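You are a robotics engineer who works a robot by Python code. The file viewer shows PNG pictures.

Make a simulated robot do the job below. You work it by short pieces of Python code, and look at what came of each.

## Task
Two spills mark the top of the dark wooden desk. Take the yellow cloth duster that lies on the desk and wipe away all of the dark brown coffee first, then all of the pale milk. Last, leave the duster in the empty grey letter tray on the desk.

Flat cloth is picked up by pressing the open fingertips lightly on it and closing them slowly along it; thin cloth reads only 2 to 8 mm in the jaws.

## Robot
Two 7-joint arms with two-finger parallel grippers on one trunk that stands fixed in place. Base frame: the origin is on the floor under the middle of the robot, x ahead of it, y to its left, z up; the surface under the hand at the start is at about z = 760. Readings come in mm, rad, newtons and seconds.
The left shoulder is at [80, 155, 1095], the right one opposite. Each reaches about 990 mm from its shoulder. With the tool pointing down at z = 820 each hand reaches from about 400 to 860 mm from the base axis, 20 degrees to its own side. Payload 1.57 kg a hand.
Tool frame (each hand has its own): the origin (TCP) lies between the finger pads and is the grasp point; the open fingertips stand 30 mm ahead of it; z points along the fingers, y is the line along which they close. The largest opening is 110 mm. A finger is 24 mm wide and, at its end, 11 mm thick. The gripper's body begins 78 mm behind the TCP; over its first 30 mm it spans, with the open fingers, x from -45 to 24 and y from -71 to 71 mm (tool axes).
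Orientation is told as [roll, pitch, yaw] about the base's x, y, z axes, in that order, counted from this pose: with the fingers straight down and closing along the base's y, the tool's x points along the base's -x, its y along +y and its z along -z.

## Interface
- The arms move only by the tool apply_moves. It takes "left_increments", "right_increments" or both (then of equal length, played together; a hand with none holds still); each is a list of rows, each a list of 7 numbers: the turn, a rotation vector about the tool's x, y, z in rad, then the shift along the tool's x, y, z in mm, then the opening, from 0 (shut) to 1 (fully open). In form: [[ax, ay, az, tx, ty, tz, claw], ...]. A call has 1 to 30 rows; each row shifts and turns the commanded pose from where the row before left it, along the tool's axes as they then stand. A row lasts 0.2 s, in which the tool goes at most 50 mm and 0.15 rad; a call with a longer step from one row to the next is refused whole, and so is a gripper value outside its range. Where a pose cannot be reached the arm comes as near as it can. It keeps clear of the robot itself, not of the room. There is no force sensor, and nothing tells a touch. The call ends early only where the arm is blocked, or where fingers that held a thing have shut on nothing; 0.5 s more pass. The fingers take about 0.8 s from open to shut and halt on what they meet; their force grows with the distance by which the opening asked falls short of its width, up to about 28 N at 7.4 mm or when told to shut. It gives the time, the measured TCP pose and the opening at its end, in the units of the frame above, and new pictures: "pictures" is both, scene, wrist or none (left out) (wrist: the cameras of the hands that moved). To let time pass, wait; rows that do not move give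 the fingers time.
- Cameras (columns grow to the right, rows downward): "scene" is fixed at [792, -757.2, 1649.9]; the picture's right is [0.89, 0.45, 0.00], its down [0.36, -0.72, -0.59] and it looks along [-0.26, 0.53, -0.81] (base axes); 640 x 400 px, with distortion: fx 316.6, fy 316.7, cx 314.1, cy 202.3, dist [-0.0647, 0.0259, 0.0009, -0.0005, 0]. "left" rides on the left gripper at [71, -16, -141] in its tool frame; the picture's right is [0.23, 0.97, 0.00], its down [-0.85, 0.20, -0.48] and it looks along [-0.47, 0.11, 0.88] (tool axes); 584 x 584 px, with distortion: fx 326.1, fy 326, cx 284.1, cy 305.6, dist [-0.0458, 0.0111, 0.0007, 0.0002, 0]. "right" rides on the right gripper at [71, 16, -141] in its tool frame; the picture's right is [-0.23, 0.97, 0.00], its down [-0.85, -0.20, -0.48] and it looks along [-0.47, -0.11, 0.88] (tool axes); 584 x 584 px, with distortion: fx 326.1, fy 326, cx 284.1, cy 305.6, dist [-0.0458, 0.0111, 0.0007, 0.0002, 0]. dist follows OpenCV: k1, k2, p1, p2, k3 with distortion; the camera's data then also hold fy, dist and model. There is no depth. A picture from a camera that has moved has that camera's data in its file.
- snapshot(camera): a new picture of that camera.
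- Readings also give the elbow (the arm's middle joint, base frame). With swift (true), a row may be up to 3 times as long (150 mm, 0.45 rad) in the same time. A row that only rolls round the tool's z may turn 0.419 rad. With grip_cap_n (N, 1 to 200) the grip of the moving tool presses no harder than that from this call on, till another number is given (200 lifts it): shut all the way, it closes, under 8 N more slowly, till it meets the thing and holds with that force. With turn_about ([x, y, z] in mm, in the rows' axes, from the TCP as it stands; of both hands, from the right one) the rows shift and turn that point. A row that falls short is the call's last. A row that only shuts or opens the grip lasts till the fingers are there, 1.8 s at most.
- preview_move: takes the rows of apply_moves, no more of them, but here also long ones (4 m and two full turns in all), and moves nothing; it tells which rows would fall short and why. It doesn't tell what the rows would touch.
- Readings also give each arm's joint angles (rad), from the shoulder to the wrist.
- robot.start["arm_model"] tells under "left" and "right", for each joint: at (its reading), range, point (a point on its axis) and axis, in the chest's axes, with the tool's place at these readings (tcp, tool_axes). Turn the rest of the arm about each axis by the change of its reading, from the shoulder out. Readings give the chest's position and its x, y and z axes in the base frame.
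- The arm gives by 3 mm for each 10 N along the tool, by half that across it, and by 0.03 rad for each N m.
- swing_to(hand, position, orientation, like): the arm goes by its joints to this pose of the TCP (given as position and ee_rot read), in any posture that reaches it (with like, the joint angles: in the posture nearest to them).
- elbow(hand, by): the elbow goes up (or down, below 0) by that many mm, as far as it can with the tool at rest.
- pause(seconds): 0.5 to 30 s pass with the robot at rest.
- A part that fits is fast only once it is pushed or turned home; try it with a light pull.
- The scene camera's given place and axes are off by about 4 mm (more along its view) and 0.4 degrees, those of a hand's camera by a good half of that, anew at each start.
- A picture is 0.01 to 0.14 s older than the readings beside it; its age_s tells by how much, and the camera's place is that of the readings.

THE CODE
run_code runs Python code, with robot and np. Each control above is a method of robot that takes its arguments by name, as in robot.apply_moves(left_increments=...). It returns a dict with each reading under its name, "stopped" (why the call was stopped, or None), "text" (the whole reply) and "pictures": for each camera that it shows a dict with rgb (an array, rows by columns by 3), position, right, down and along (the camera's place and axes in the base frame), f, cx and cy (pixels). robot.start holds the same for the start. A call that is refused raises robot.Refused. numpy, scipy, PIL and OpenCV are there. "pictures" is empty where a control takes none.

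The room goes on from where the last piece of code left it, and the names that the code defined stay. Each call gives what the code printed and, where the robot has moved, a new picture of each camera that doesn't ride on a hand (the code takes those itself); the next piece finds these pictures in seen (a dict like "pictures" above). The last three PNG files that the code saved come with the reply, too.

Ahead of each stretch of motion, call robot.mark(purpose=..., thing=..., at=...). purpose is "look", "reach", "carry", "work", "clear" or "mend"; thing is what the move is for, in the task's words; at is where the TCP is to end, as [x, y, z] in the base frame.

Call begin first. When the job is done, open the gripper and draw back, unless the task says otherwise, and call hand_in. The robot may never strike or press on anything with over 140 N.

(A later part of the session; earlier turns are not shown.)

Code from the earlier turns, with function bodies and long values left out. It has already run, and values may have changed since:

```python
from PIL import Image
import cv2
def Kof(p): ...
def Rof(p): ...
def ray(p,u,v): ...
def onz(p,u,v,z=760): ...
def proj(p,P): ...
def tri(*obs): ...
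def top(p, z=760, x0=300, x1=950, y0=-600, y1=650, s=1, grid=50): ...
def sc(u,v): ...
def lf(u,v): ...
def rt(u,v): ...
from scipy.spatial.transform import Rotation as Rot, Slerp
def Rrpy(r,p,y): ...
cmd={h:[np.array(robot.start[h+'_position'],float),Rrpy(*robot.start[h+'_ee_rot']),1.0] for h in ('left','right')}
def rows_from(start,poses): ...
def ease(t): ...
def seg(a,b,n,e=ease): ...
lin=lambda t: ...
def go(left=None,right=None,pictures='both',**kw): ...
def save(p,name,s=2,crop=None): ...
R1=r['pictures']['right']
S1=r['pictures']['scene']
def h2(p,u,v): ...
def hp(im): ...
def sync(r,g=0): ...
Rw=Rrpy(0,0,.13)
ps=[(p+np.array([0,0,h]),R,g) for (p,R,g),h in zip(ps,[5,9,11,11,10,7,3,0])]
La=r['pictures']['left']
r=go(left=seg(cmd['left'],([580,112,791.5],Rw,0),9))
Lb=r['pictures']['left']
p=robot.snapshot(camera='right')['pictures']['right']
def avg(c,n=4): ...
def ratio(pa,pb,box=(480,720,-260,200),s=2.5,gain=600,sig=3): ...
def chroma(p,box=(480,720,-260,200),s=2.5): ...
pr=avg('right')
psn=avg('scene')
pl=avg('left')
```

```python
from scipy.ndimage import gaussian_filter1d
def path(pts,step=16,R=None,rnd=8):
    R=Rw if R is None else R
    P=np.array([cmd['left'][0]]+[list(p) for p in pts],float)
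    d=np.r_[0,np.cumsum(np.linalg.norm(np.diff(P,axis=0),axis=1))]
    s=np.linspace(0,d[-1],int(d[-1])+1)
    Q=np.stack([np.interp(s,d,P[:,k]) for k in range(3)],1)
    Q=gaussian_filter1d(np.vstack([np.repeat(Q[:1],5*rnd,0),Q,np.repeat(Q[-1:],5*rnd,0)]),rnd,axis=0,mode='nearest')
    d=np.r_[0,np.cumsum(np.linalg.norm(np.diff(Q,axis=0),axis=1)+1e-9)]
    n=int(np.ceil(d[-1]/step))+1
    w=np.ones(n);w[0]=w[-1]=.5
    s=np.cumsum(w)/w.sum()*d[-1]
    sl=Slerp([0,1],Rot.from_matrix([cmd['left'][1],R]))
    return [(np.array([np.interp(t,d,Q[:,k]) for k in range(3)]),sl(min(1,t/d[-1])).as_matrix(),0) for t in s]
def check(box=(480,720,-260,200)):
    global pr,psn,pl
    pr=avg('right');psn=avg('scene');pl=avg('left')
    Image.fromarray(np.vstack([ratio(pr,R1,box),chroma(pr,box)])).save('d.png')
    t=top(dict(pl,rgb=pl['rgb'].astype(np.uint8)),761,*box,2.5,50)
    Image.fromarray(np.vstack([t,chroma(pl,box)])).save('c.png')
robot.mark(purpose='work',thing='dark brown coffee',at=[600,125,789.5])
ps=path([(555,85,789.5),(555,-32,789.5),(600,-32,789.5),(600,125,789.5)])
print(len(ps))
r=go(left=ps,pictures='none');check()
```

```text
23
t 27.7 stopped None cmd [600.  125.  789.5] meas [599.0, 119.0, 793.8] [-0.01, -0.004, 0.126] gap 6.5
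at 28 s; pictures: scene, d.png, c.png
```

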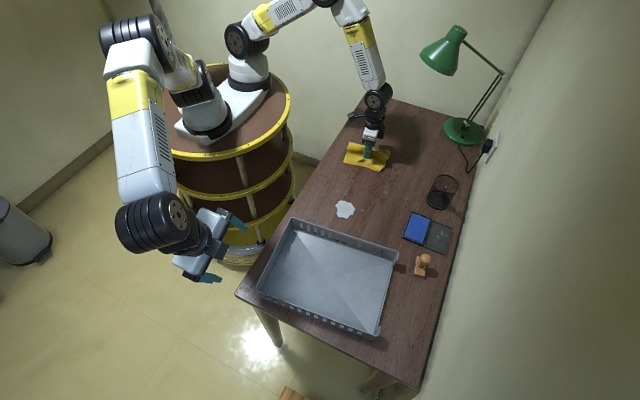

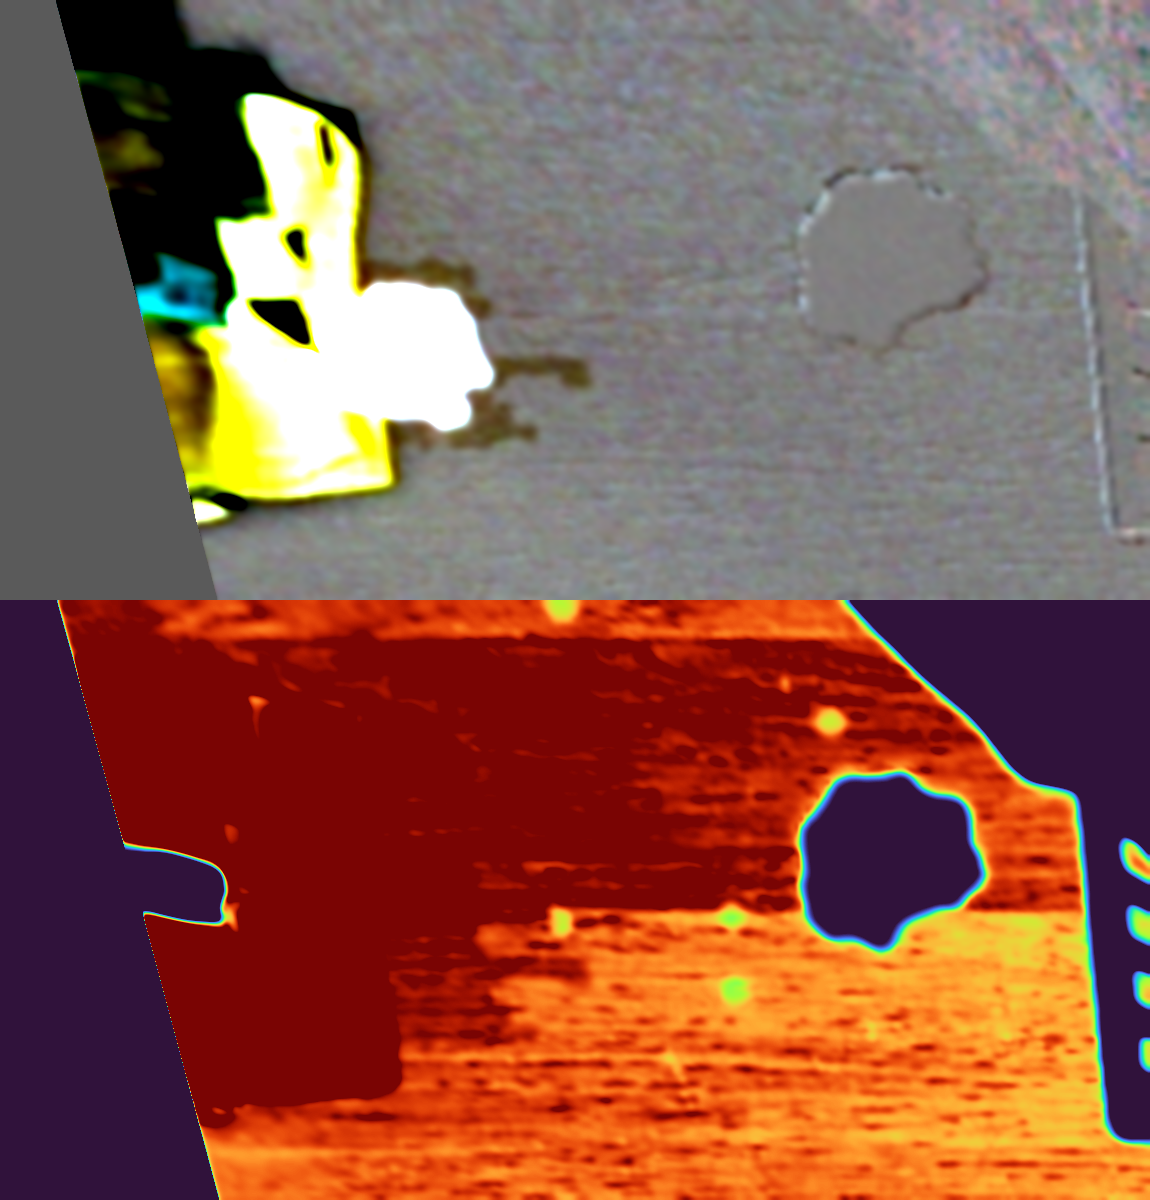

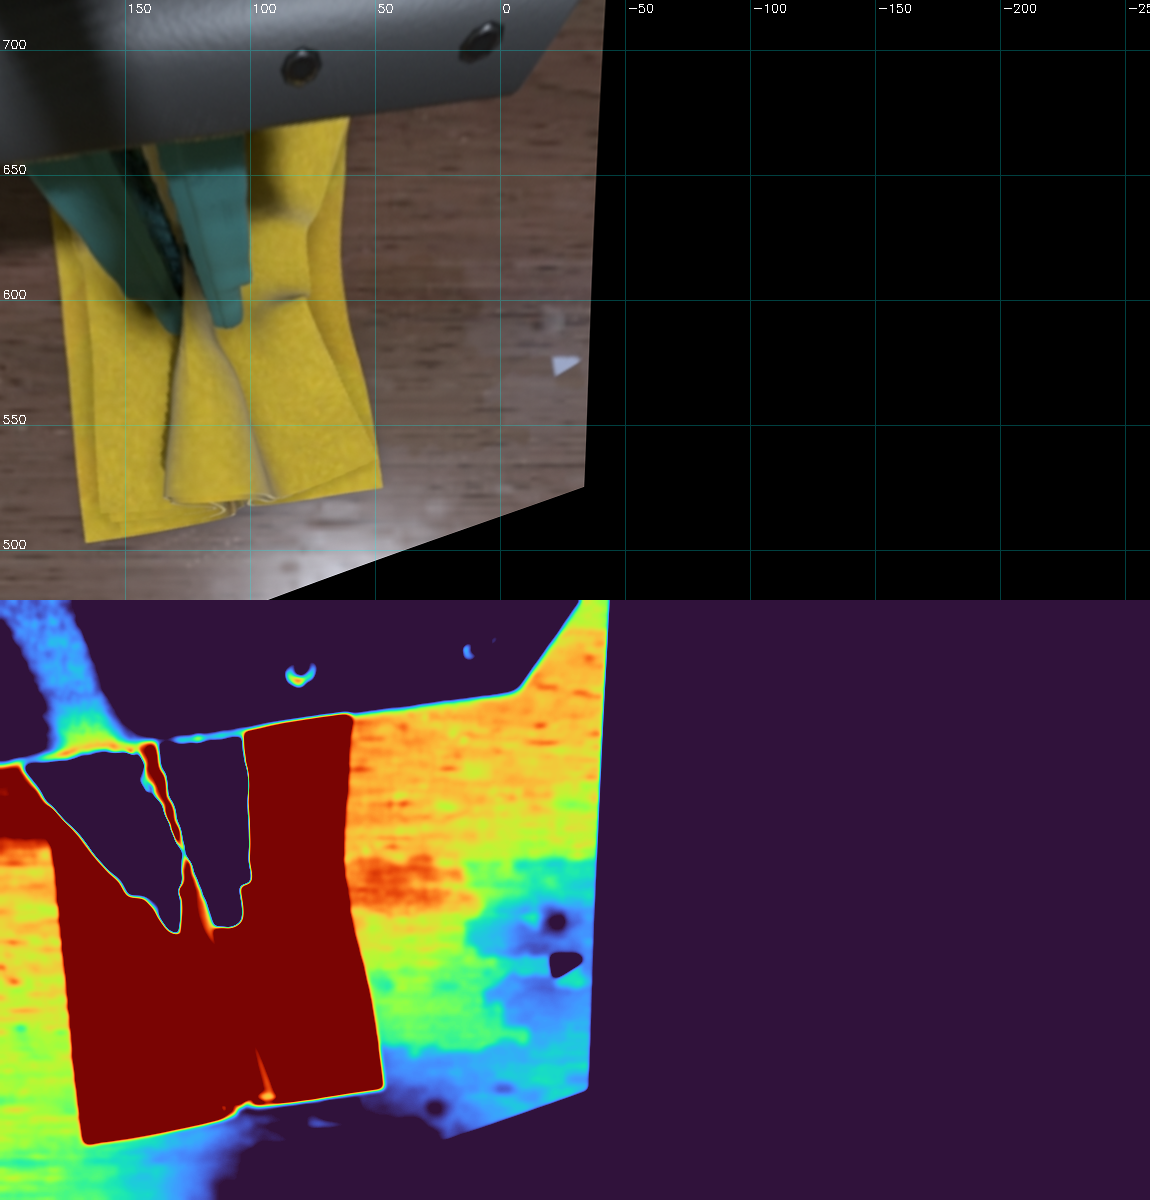

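```python
box=(480,720,-260,200)
def logr(pa,pb,box=box,s=2.5,sig=2):
    A=top(dict(pa,rgb=pa['rgb'].astype(np.float32)),761,*box,s,0);B=top(dict(pa,rgb=pb['rgb'].astype(np.float32)),761,*box,s,0)
    return np.log((np.maximum(cv2.GaussianBlur(A,(0,0),sig),0)+2)/(np.maximum(cv2.GaussianBlur(B,(0,0),sig),0)+2))
def tint(p):
    d=logr(p,R1);bg=d[460:520,480:640].mean((0,1))
    return [(d[a:b,c:e].mean((0,1))-bg).round(3) for a,b,c,e in [(408,438,482,505),(361,371,510,580),(264,276,420,465)]]
print(tint(pr))
r=robot.pause(seconds=5);print(r['clock'])
pr2=avg('right');print(tint(pr2))
Image.fromarray(np.vstack([ratio(pr2,R1),ratio(pr2,pr,gain=1500)])).save('d.png')
```

```text
[array([-0.071, -0.102, -0.163], dtype=float32), array([-0.089, -0.118, -0.173], dtype=float32), array([-0.077, -0.104, -0.18 ], dtype=float32)]
32.8
[array([-0.05 , -0.072, -0.123], dtype=float32), array([-0.068, -0.087, -0.128], dtype=float32), array([-0.058, -0.081, -0.139], dtype=float32)]
at 33 s; pictures: scene, d.png
```

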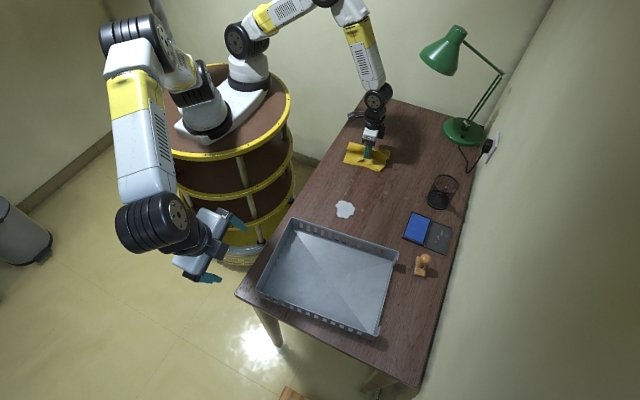

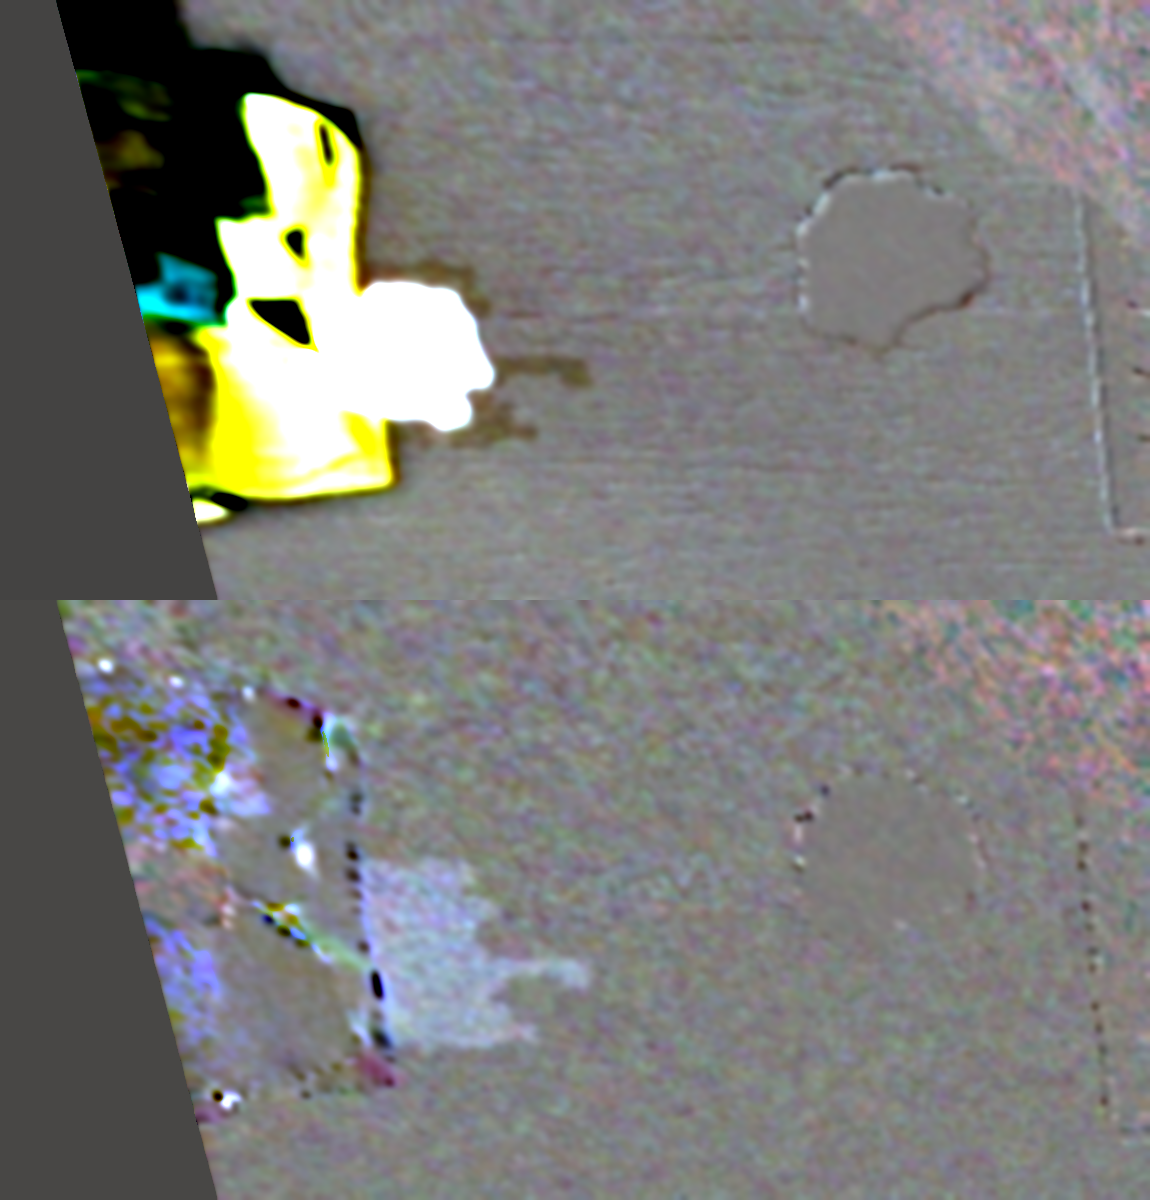

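```python
robot.mark(purpose='carry',thing='yellow cloth duster',at=[614,-50,792])
r=go(left=seg(cmd['left'],([614,-50,792],Rw,0),8),pictures='none');check()
save(dict(rgb=pl['rgb'].astype(np.uint8)),'l.png')
```

```text
t 34.9 stopped None cmd [614. -50. 792.] meas [612.4, -48.6, 794.2] [0.003, -0.001, 0.127] gap 6.5
at 35 s; pictures: scene, d.png, c.png, l.png
```

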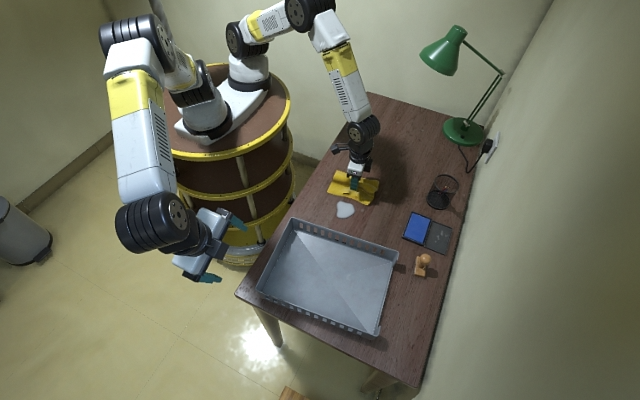

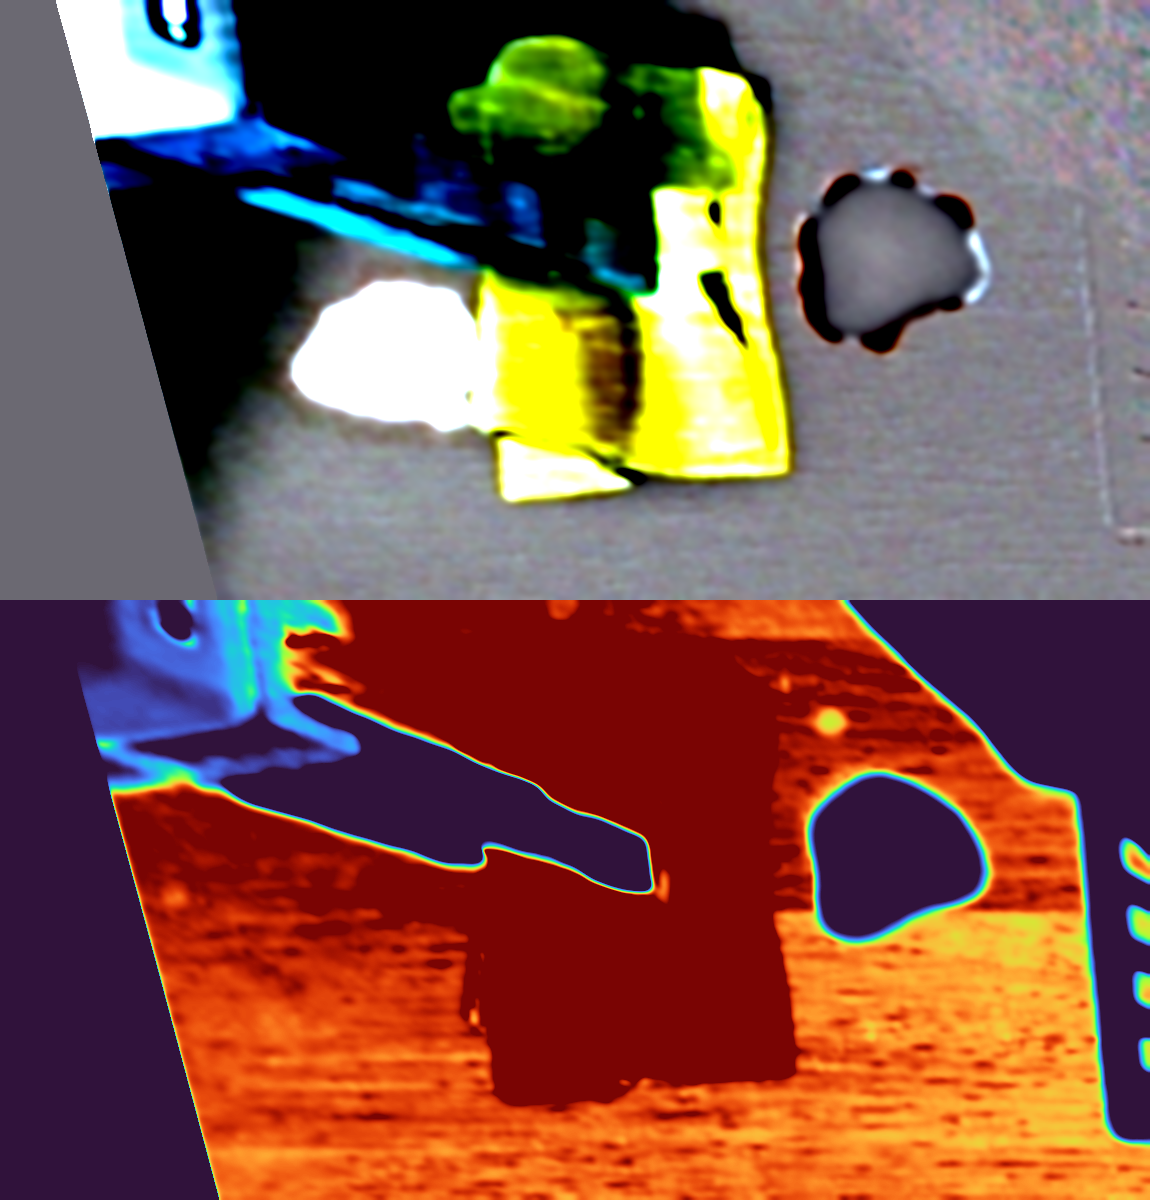

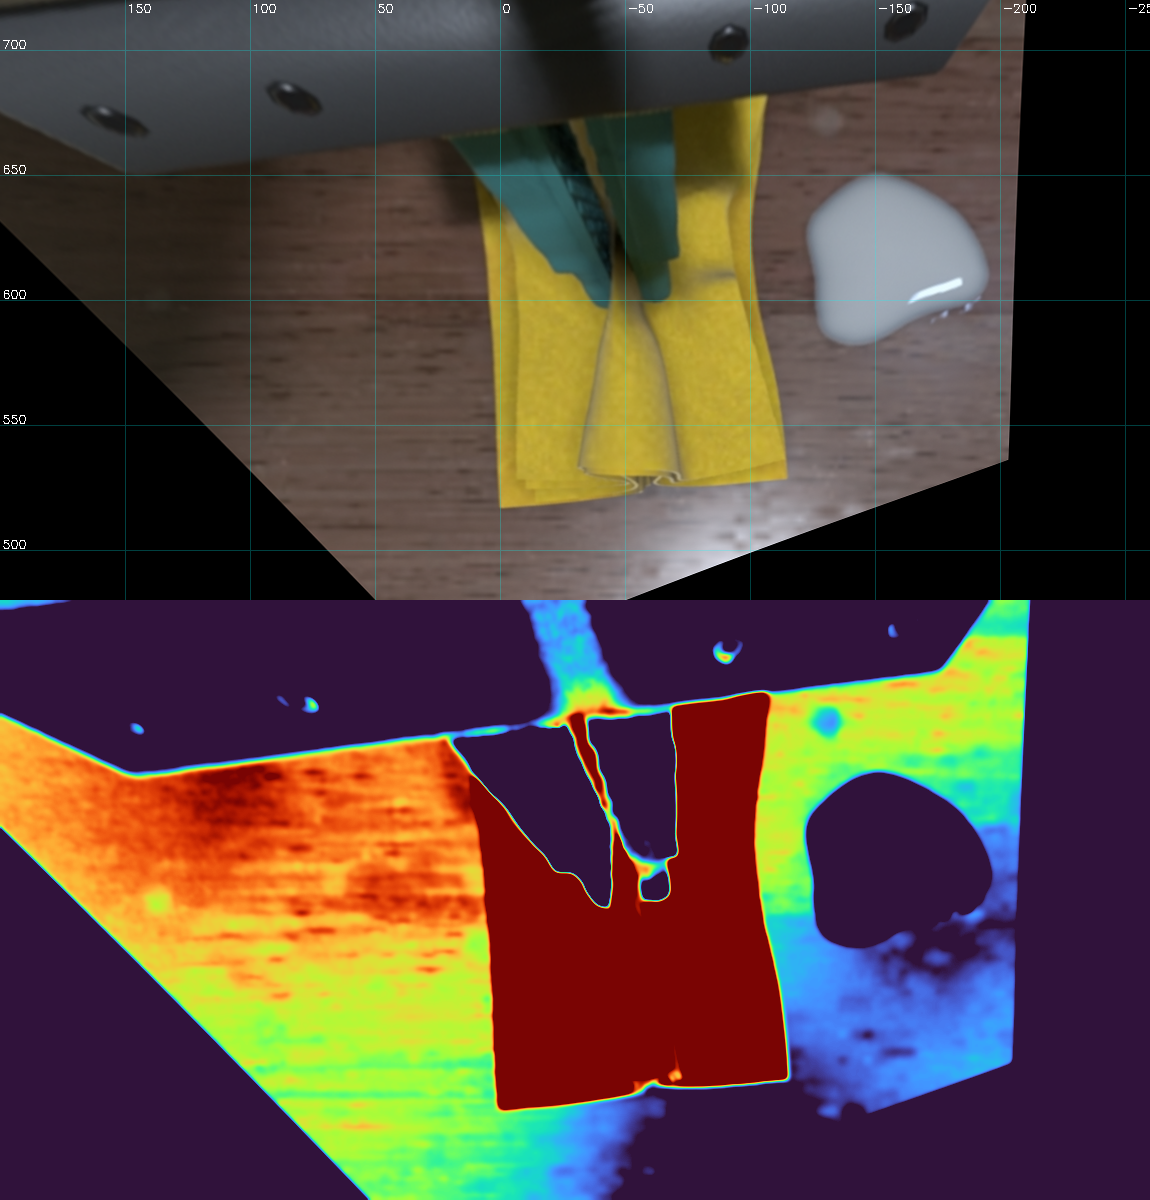

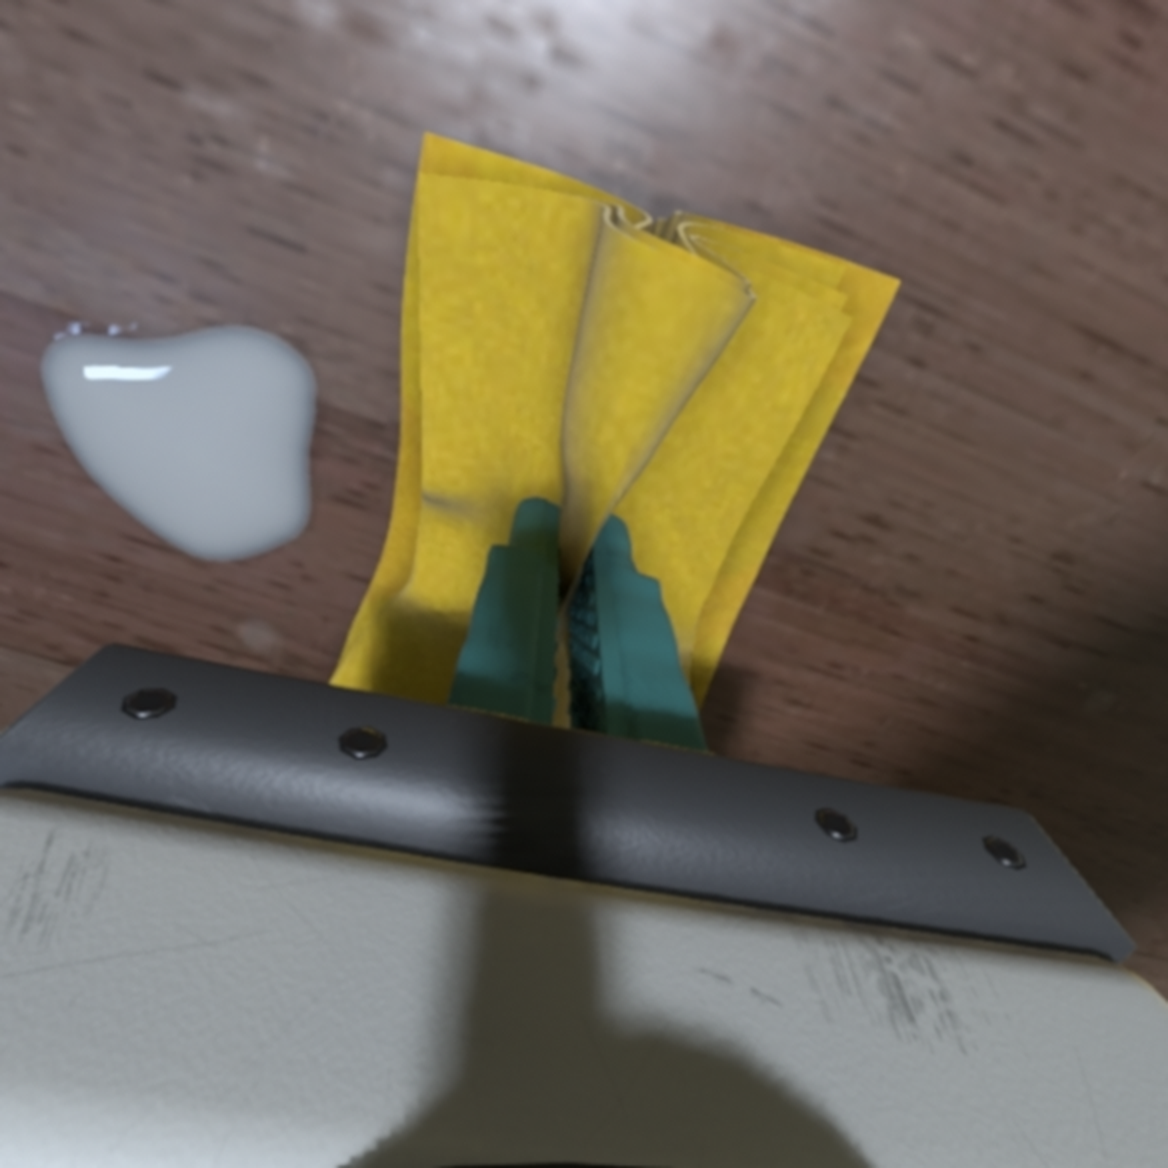

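```python
robot.mark(purpose='work',thing='pale milk',at=[612,-209,791.5])
r=go(left=path([(612,-209,791.5)],step=13),pictures='wrist');La=r['pictures']['left'];save(La,'l.png')
if r['stopped'] is None:
    robot.mark(purpose='work',thing='pale milk',at=[622,-90,791.5])
    r=go(left=path([(622,-90,791.5)],step=14),pictures='none')
box2=(480,720,-320,140);check(box2)
```

```text
t 38.0 stopped None cmd [ 612.  -209.   791.5] meas [614.0, -206.0, 792.4] [0.007, -0.004, 0.129] gap 6.5
t 40.5 stopped None cmd [622.  -90.  791.5] meas [622.3, -95.2, 793.1] [-0.008, -0.004, 0.127] gap 6.5
at 40 s; pictures: scene, l.png, d.png, c.png
```

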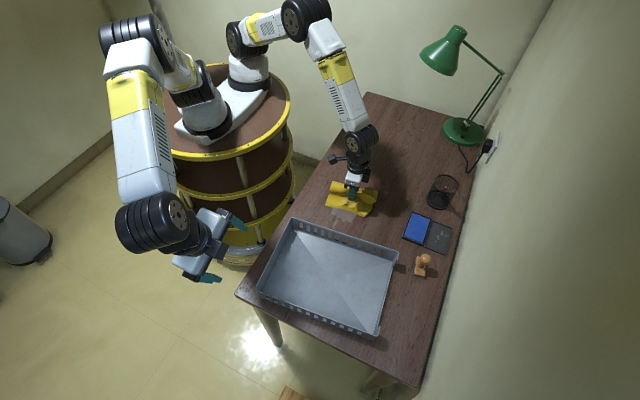

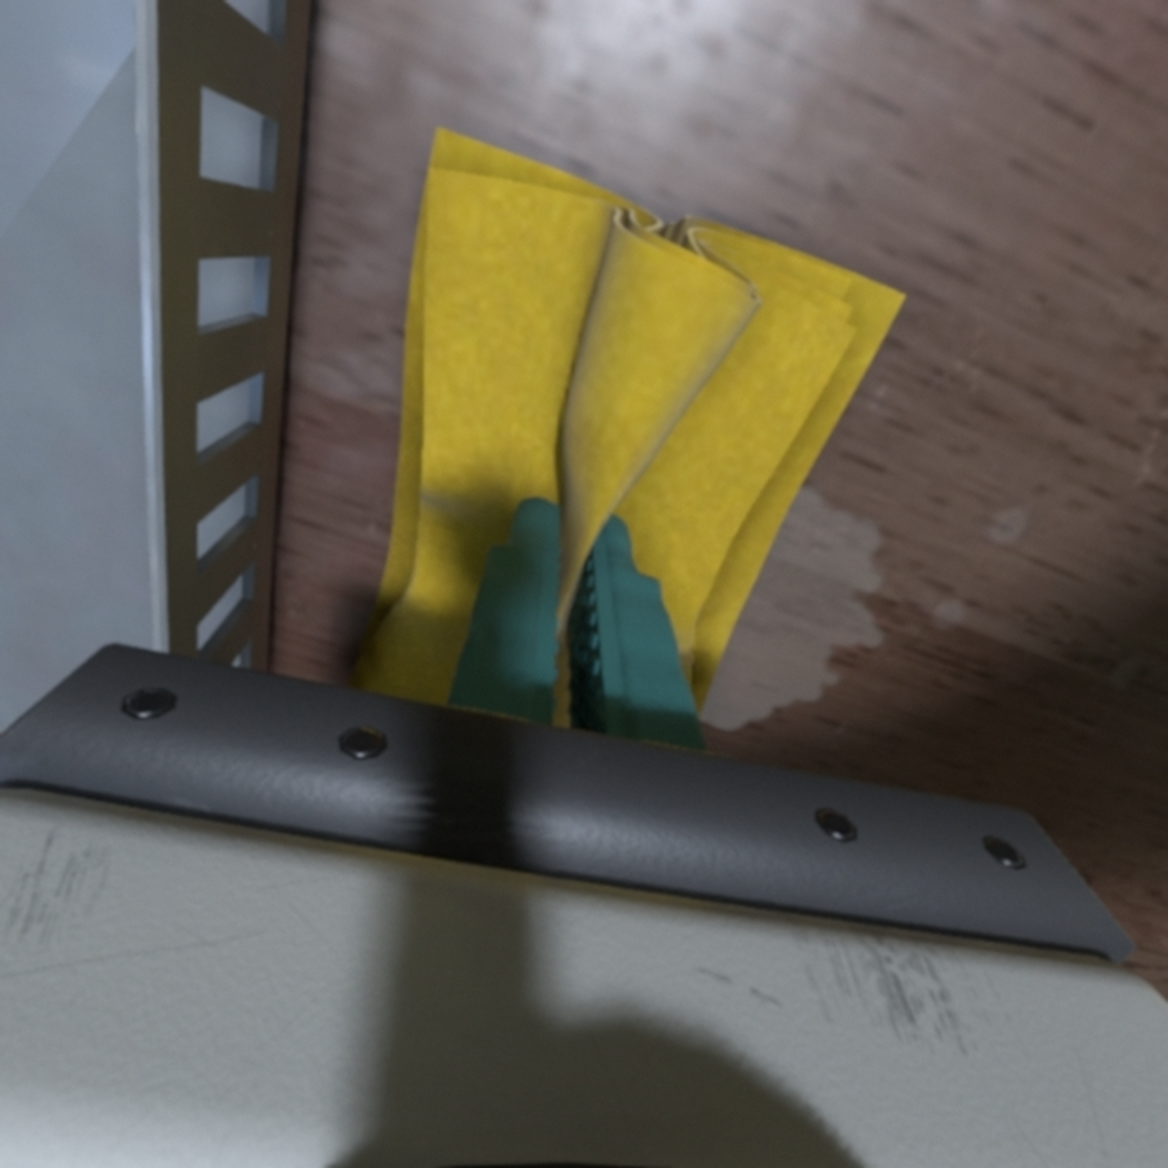

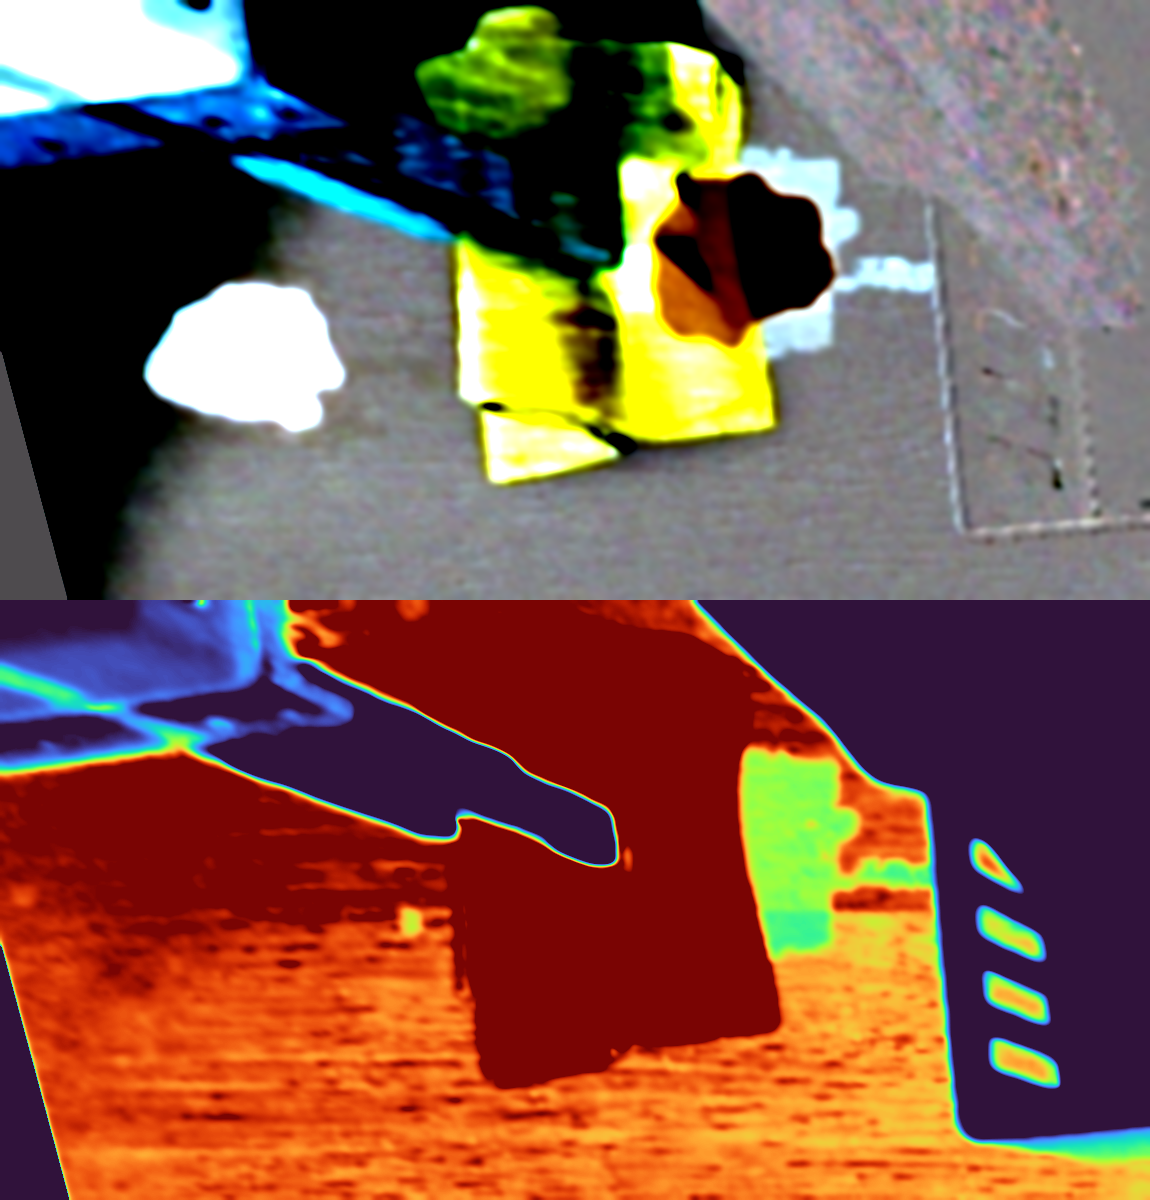

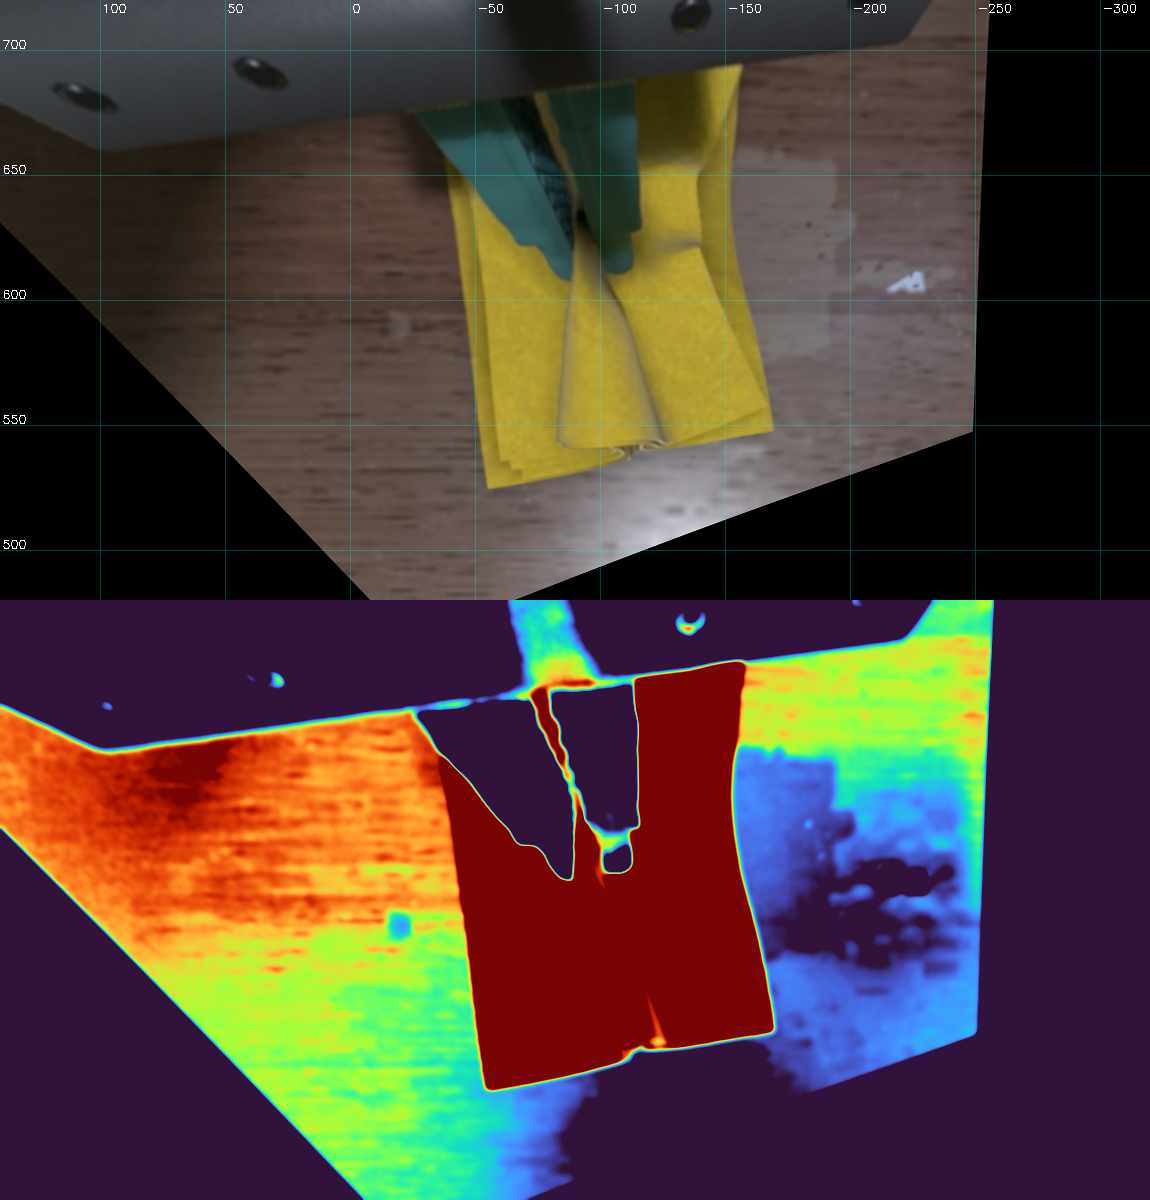

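```python
save(dict(rgb=pl['rgb'].astype(np.uint8)),'l.png',5,(0,100,240,320))
save(dict(rgb=pr['rgb'].astype(np.uint8)),'r.png',6,(410,120,584,270))
save(dict(rgb=psn['rgb'].astype(np.uint8)),'s.png',10,(300,150,400,250))
def fk(h,q):
    m=robot.start['arm_model'][h];T=np.eye(4);pts=[]
    for i in range(7):
        p=np.array(m['point'][i]);a=np.array(m['axis'][i]);pts.append((T@np.r_[p,1])[:3])
        Ri=Rot.from_rotvec(a/np.linalg.norm(a)*(q[i]-m['at'][i])).as_matrix();Ti=np.eye(4);Ti[:3,:3]=Ri;Ti[:3,3]=p-Ri@p;T=T@Ti
    pts.append((T@np.r_[m['tcp'],1])[:3]);return np.array(pts)+robot.start['chest position']
print(r['left_joint angles'],r['left_elbow'],r['right_elbow'])
for tgt,rp in [((650,-402),(0,0)),((635,-402),(-.1,-.1)),((650,-402),(-.14,-.14)),((650,-402),(-.2,-.15))]:
    Rt=Rrpy(*rp,.1)
    ps=[([628,-170,960],Rw,0),([*tgt,960],Rt,0),([*tgt,810],Rt,0),([*tgt,810],Rt,.7),([tgt[0]-25,tgt[1]+25,960],Rt,.7)]
    print(tgt,rp,robot.preview_move(left_increments=rows_from(cmd['left'],ps))['text'])
```

```text
[-0.522, 1.04, -0.171, 1.501, 0.014, 0.663, 0.546] [391.9, 8.3, 1284.0] [254.3, -387.9, 1359.1]
(650, -402) (0, 0) left hand would fall short: row 2, 3, 4, 5 (row 2: the arm is stretched; short by 79.0 mm and 0.0 rad; no clear posture reaches the last pose from here; it does with the tool turned by [-0.524, -0.052, 0.0] rad about the base axes)
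(635, -402) (-0.1, -0.1) left hand would fall short: row 2, 3, 4 (row 2: the arm is stretched; short by 23.0 mm and 0.017 rad; another posture of the arm reaches the last pose)
(650, -402) (-0.14, -0.14) left hand would fall short: row 2, 3, 4 (row 2: the arm is stretched; short by 18.0 mm and 0.017 rad; another posture of the arm reaches the last pose)
(650, -402) (-0.2, -0.15) every row is in reach
at 40 s; pictures: scene, l.png, r.png, s.png
```

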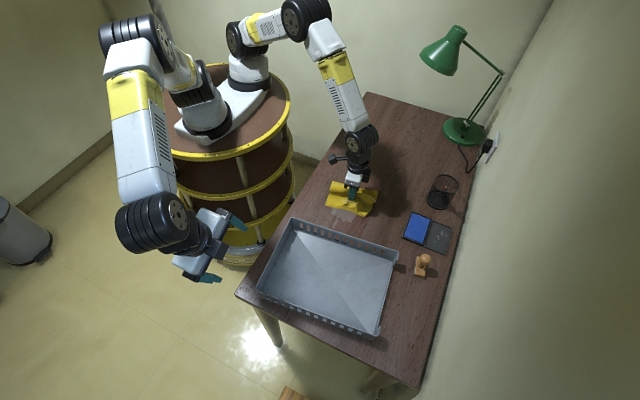

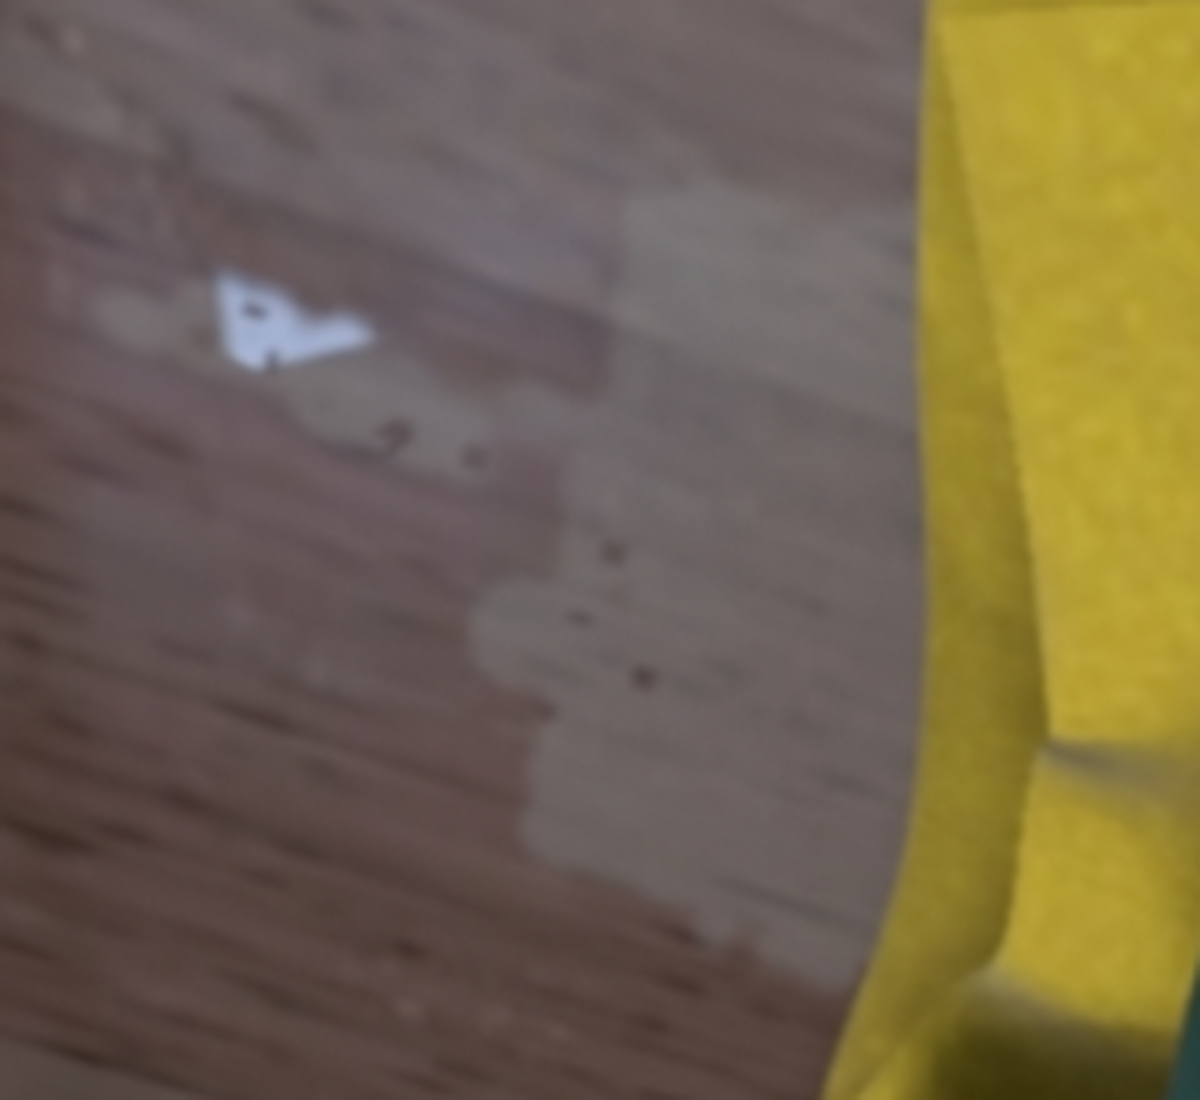

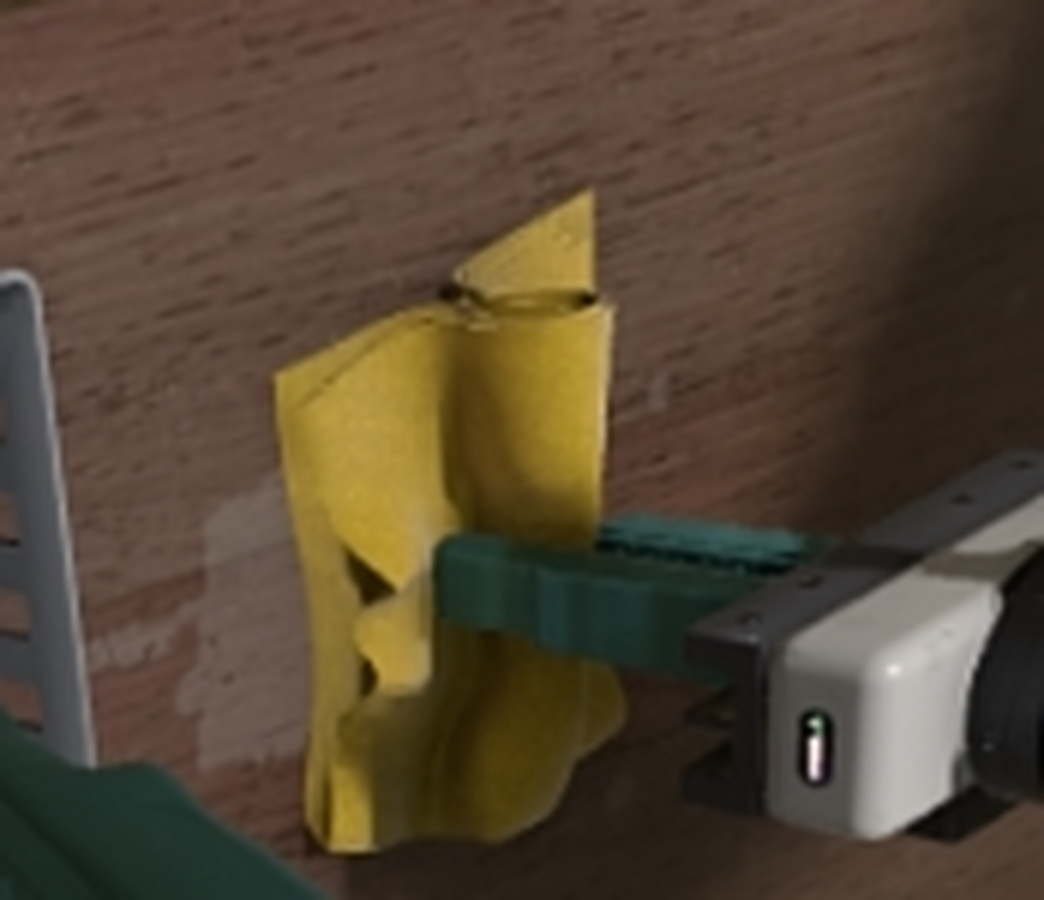

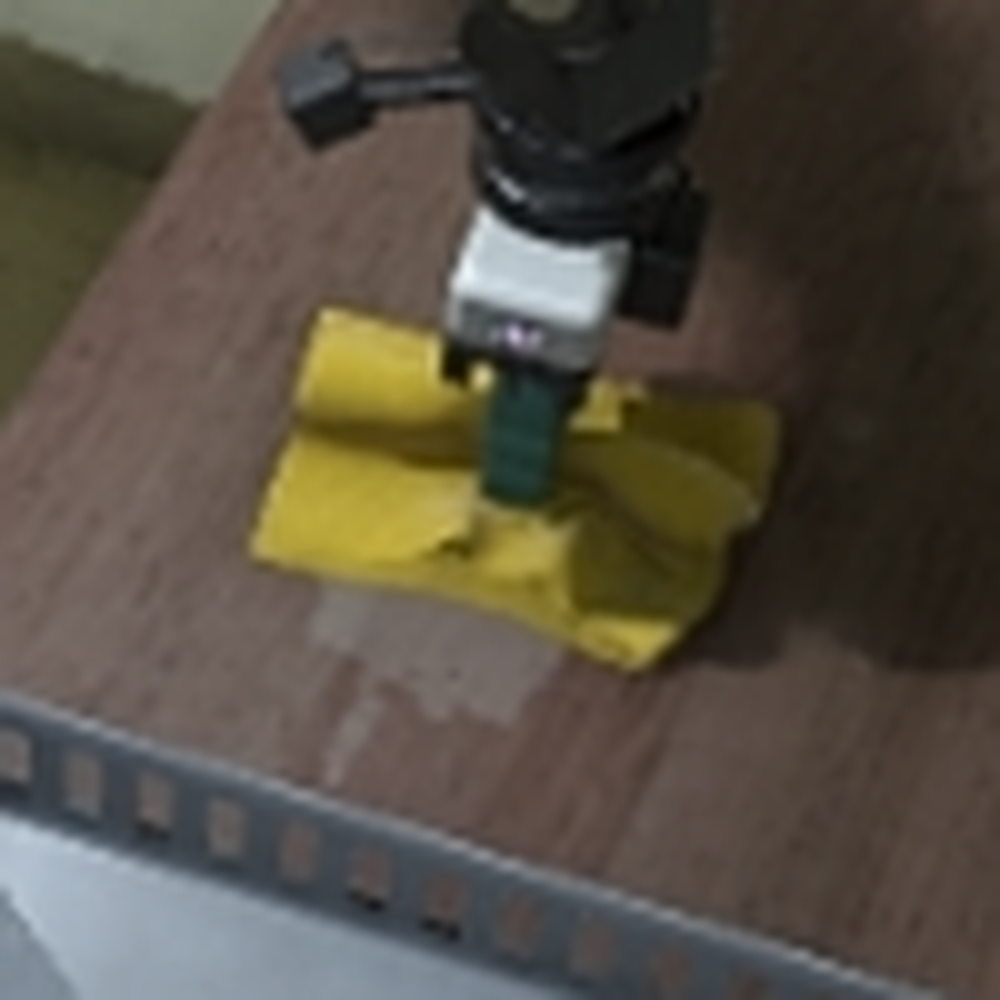

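```python
pr_m0=pr
def bez(a,c,b,n):
    out=[]
    for i,(p,R,g) in enumerate(seg(a,b,n)):
        s=ease((i+1)/n);out.append(((1-s)**2*np.array(a[0])+2*s*(1-s)*np.array(c,float)+s*s*np.array(b[0],float),R,g))
    return out
robot.mark(purpose='carry',thing='yellow cloth duster',at=[630,-190,945])
r=go(left=bez(cmd['left'],[622,-95,910],([630,-190,945],Rrpy(-.08,-.06,.12),0),9))
save(r['pictures']['left'],'l.png');save(r['pictures']['right'],'r.png',4,(324,100,584,360));save(r['pictures']['scene'],'s.png',6,(270,100,430,280))
```

```text
t 42.7 stopped None cmd [ 630. -190.  945.] meas [627.8, -190.4, 942.7] [-0.078, -0.058, 0.116] gap 6.5
Traceback (most recent call last):
  File "code17", line 10, in <module>
    save(r['pictures']['left'],'l.png');save(r['pictures']['right'],'r.png',4,(324,100,584,360));save(r['pictures']['scene'],'s.png',6,(270,100,430,280))
                                             ~~~~~~~~~~~~~^^^^^^^^^
KeyError: 'right'
at 43 s; pictures: scene, l.png
```

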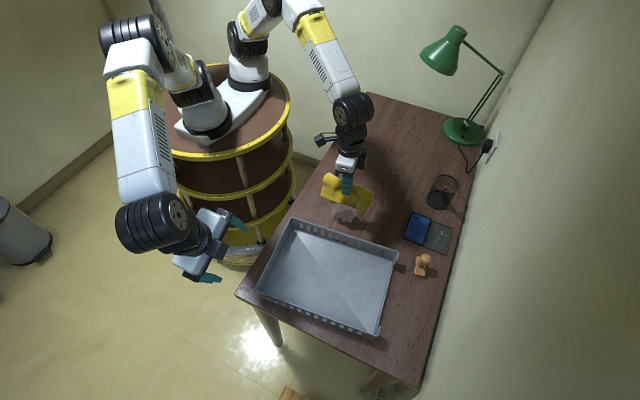

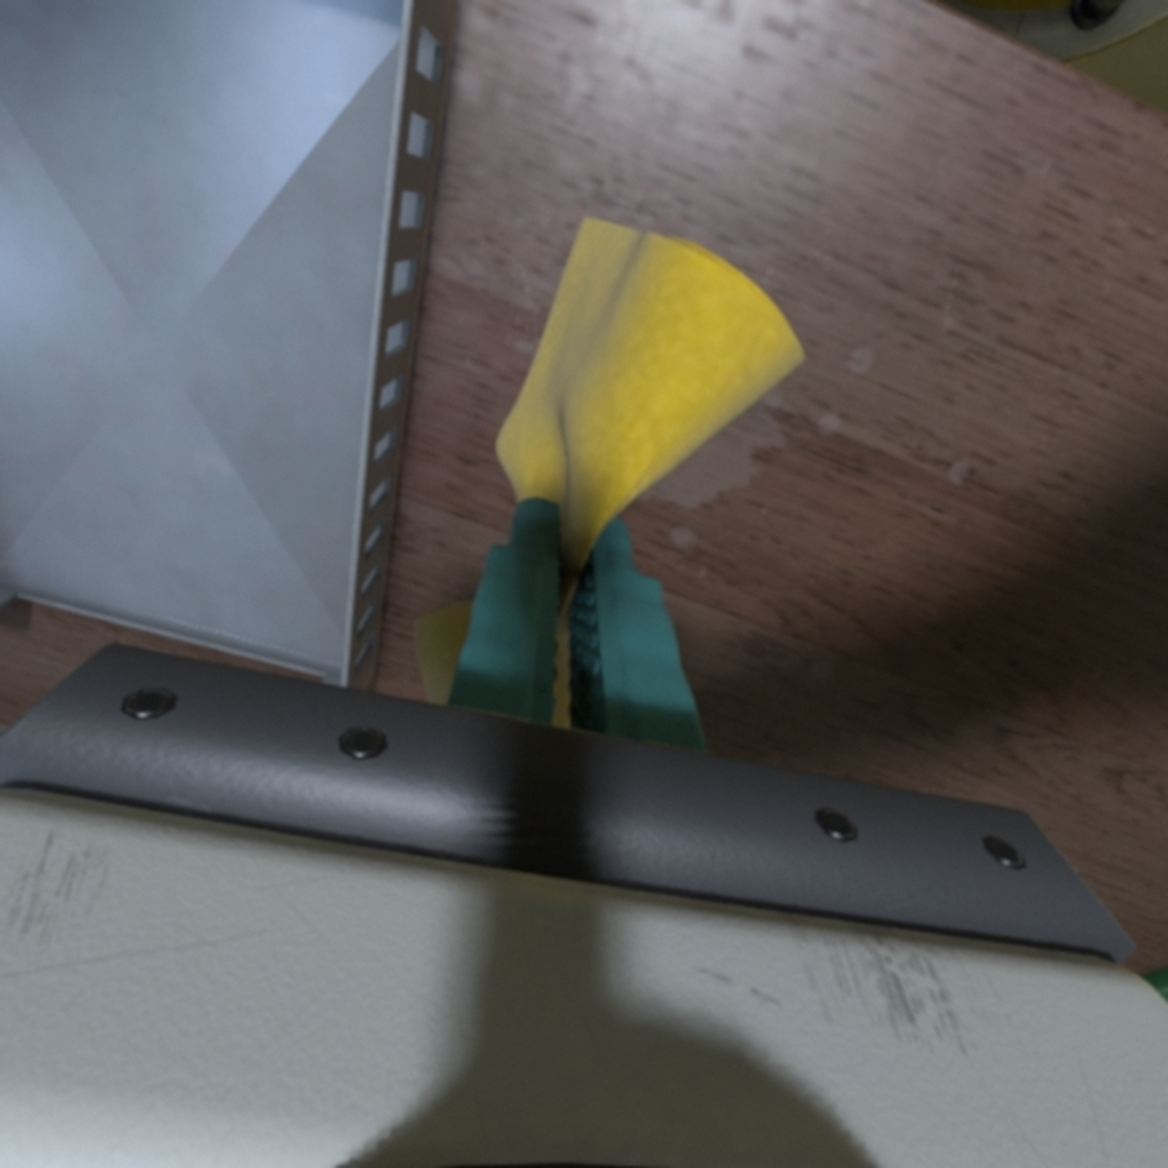

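```python
pr=avg('right');psn=avg('scene')
def tintm(p):
    d=logr(p,R1,box2);bg=d[400:480,800:920].mean((0,1))
    return [(d[a:b,c:e].mean((0,1))-bg).round(3) for a,b,c,e in [(325,345,785,825),(266,282,860,920)]]
print(tintm(pr_m0),tintm(pr))
save(dict(rgb=pr['rgb'].astype(np.uint8)),'r.png',4,(324,100,584,360));save(dict(rgb=psn['rgb'].astype(np.uint8)),'s.png',6,(270,100,430,280))
Rt=Rrpy(-.24,-.17,.1)
ps=bez(cmd['left'],[650,-425,945],([650,-406,812],Rt,0),12)
print([p[0].round() for p in ps])
print(robot.preview_move(left_increments=rows_from(cmd['left'],ps))['text'])
```

```text
[array([0.117, 0.198, 0.237], dtype=float32), array([0.143, 0.264, 0.326], dtype=float32)] [array([0.073, 0.139, 0.168], dtype=float32), array([-0.048,  0.085,  0.14 ], dtype=float32)]
[array([ 631., -198.,  945.]), array([ 633., -220.,  944.]), array([ 635., -253.,  942.]), array([ 639., -292.,  937.]), array([ 642., -329.,  927.]), array([ 645., -362.,  912.]), array([ 647., -385.,  892.]), array([ 649., -400.,  870.]), array([ 650., -406.,  848.]), array([ 650., -407.,  829.]), array([ 650., -407.,  816.]), array([ 650., -406.,  812.])]
every row is in reach
at 43 s; pictures: scene, r.png, s.png
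```

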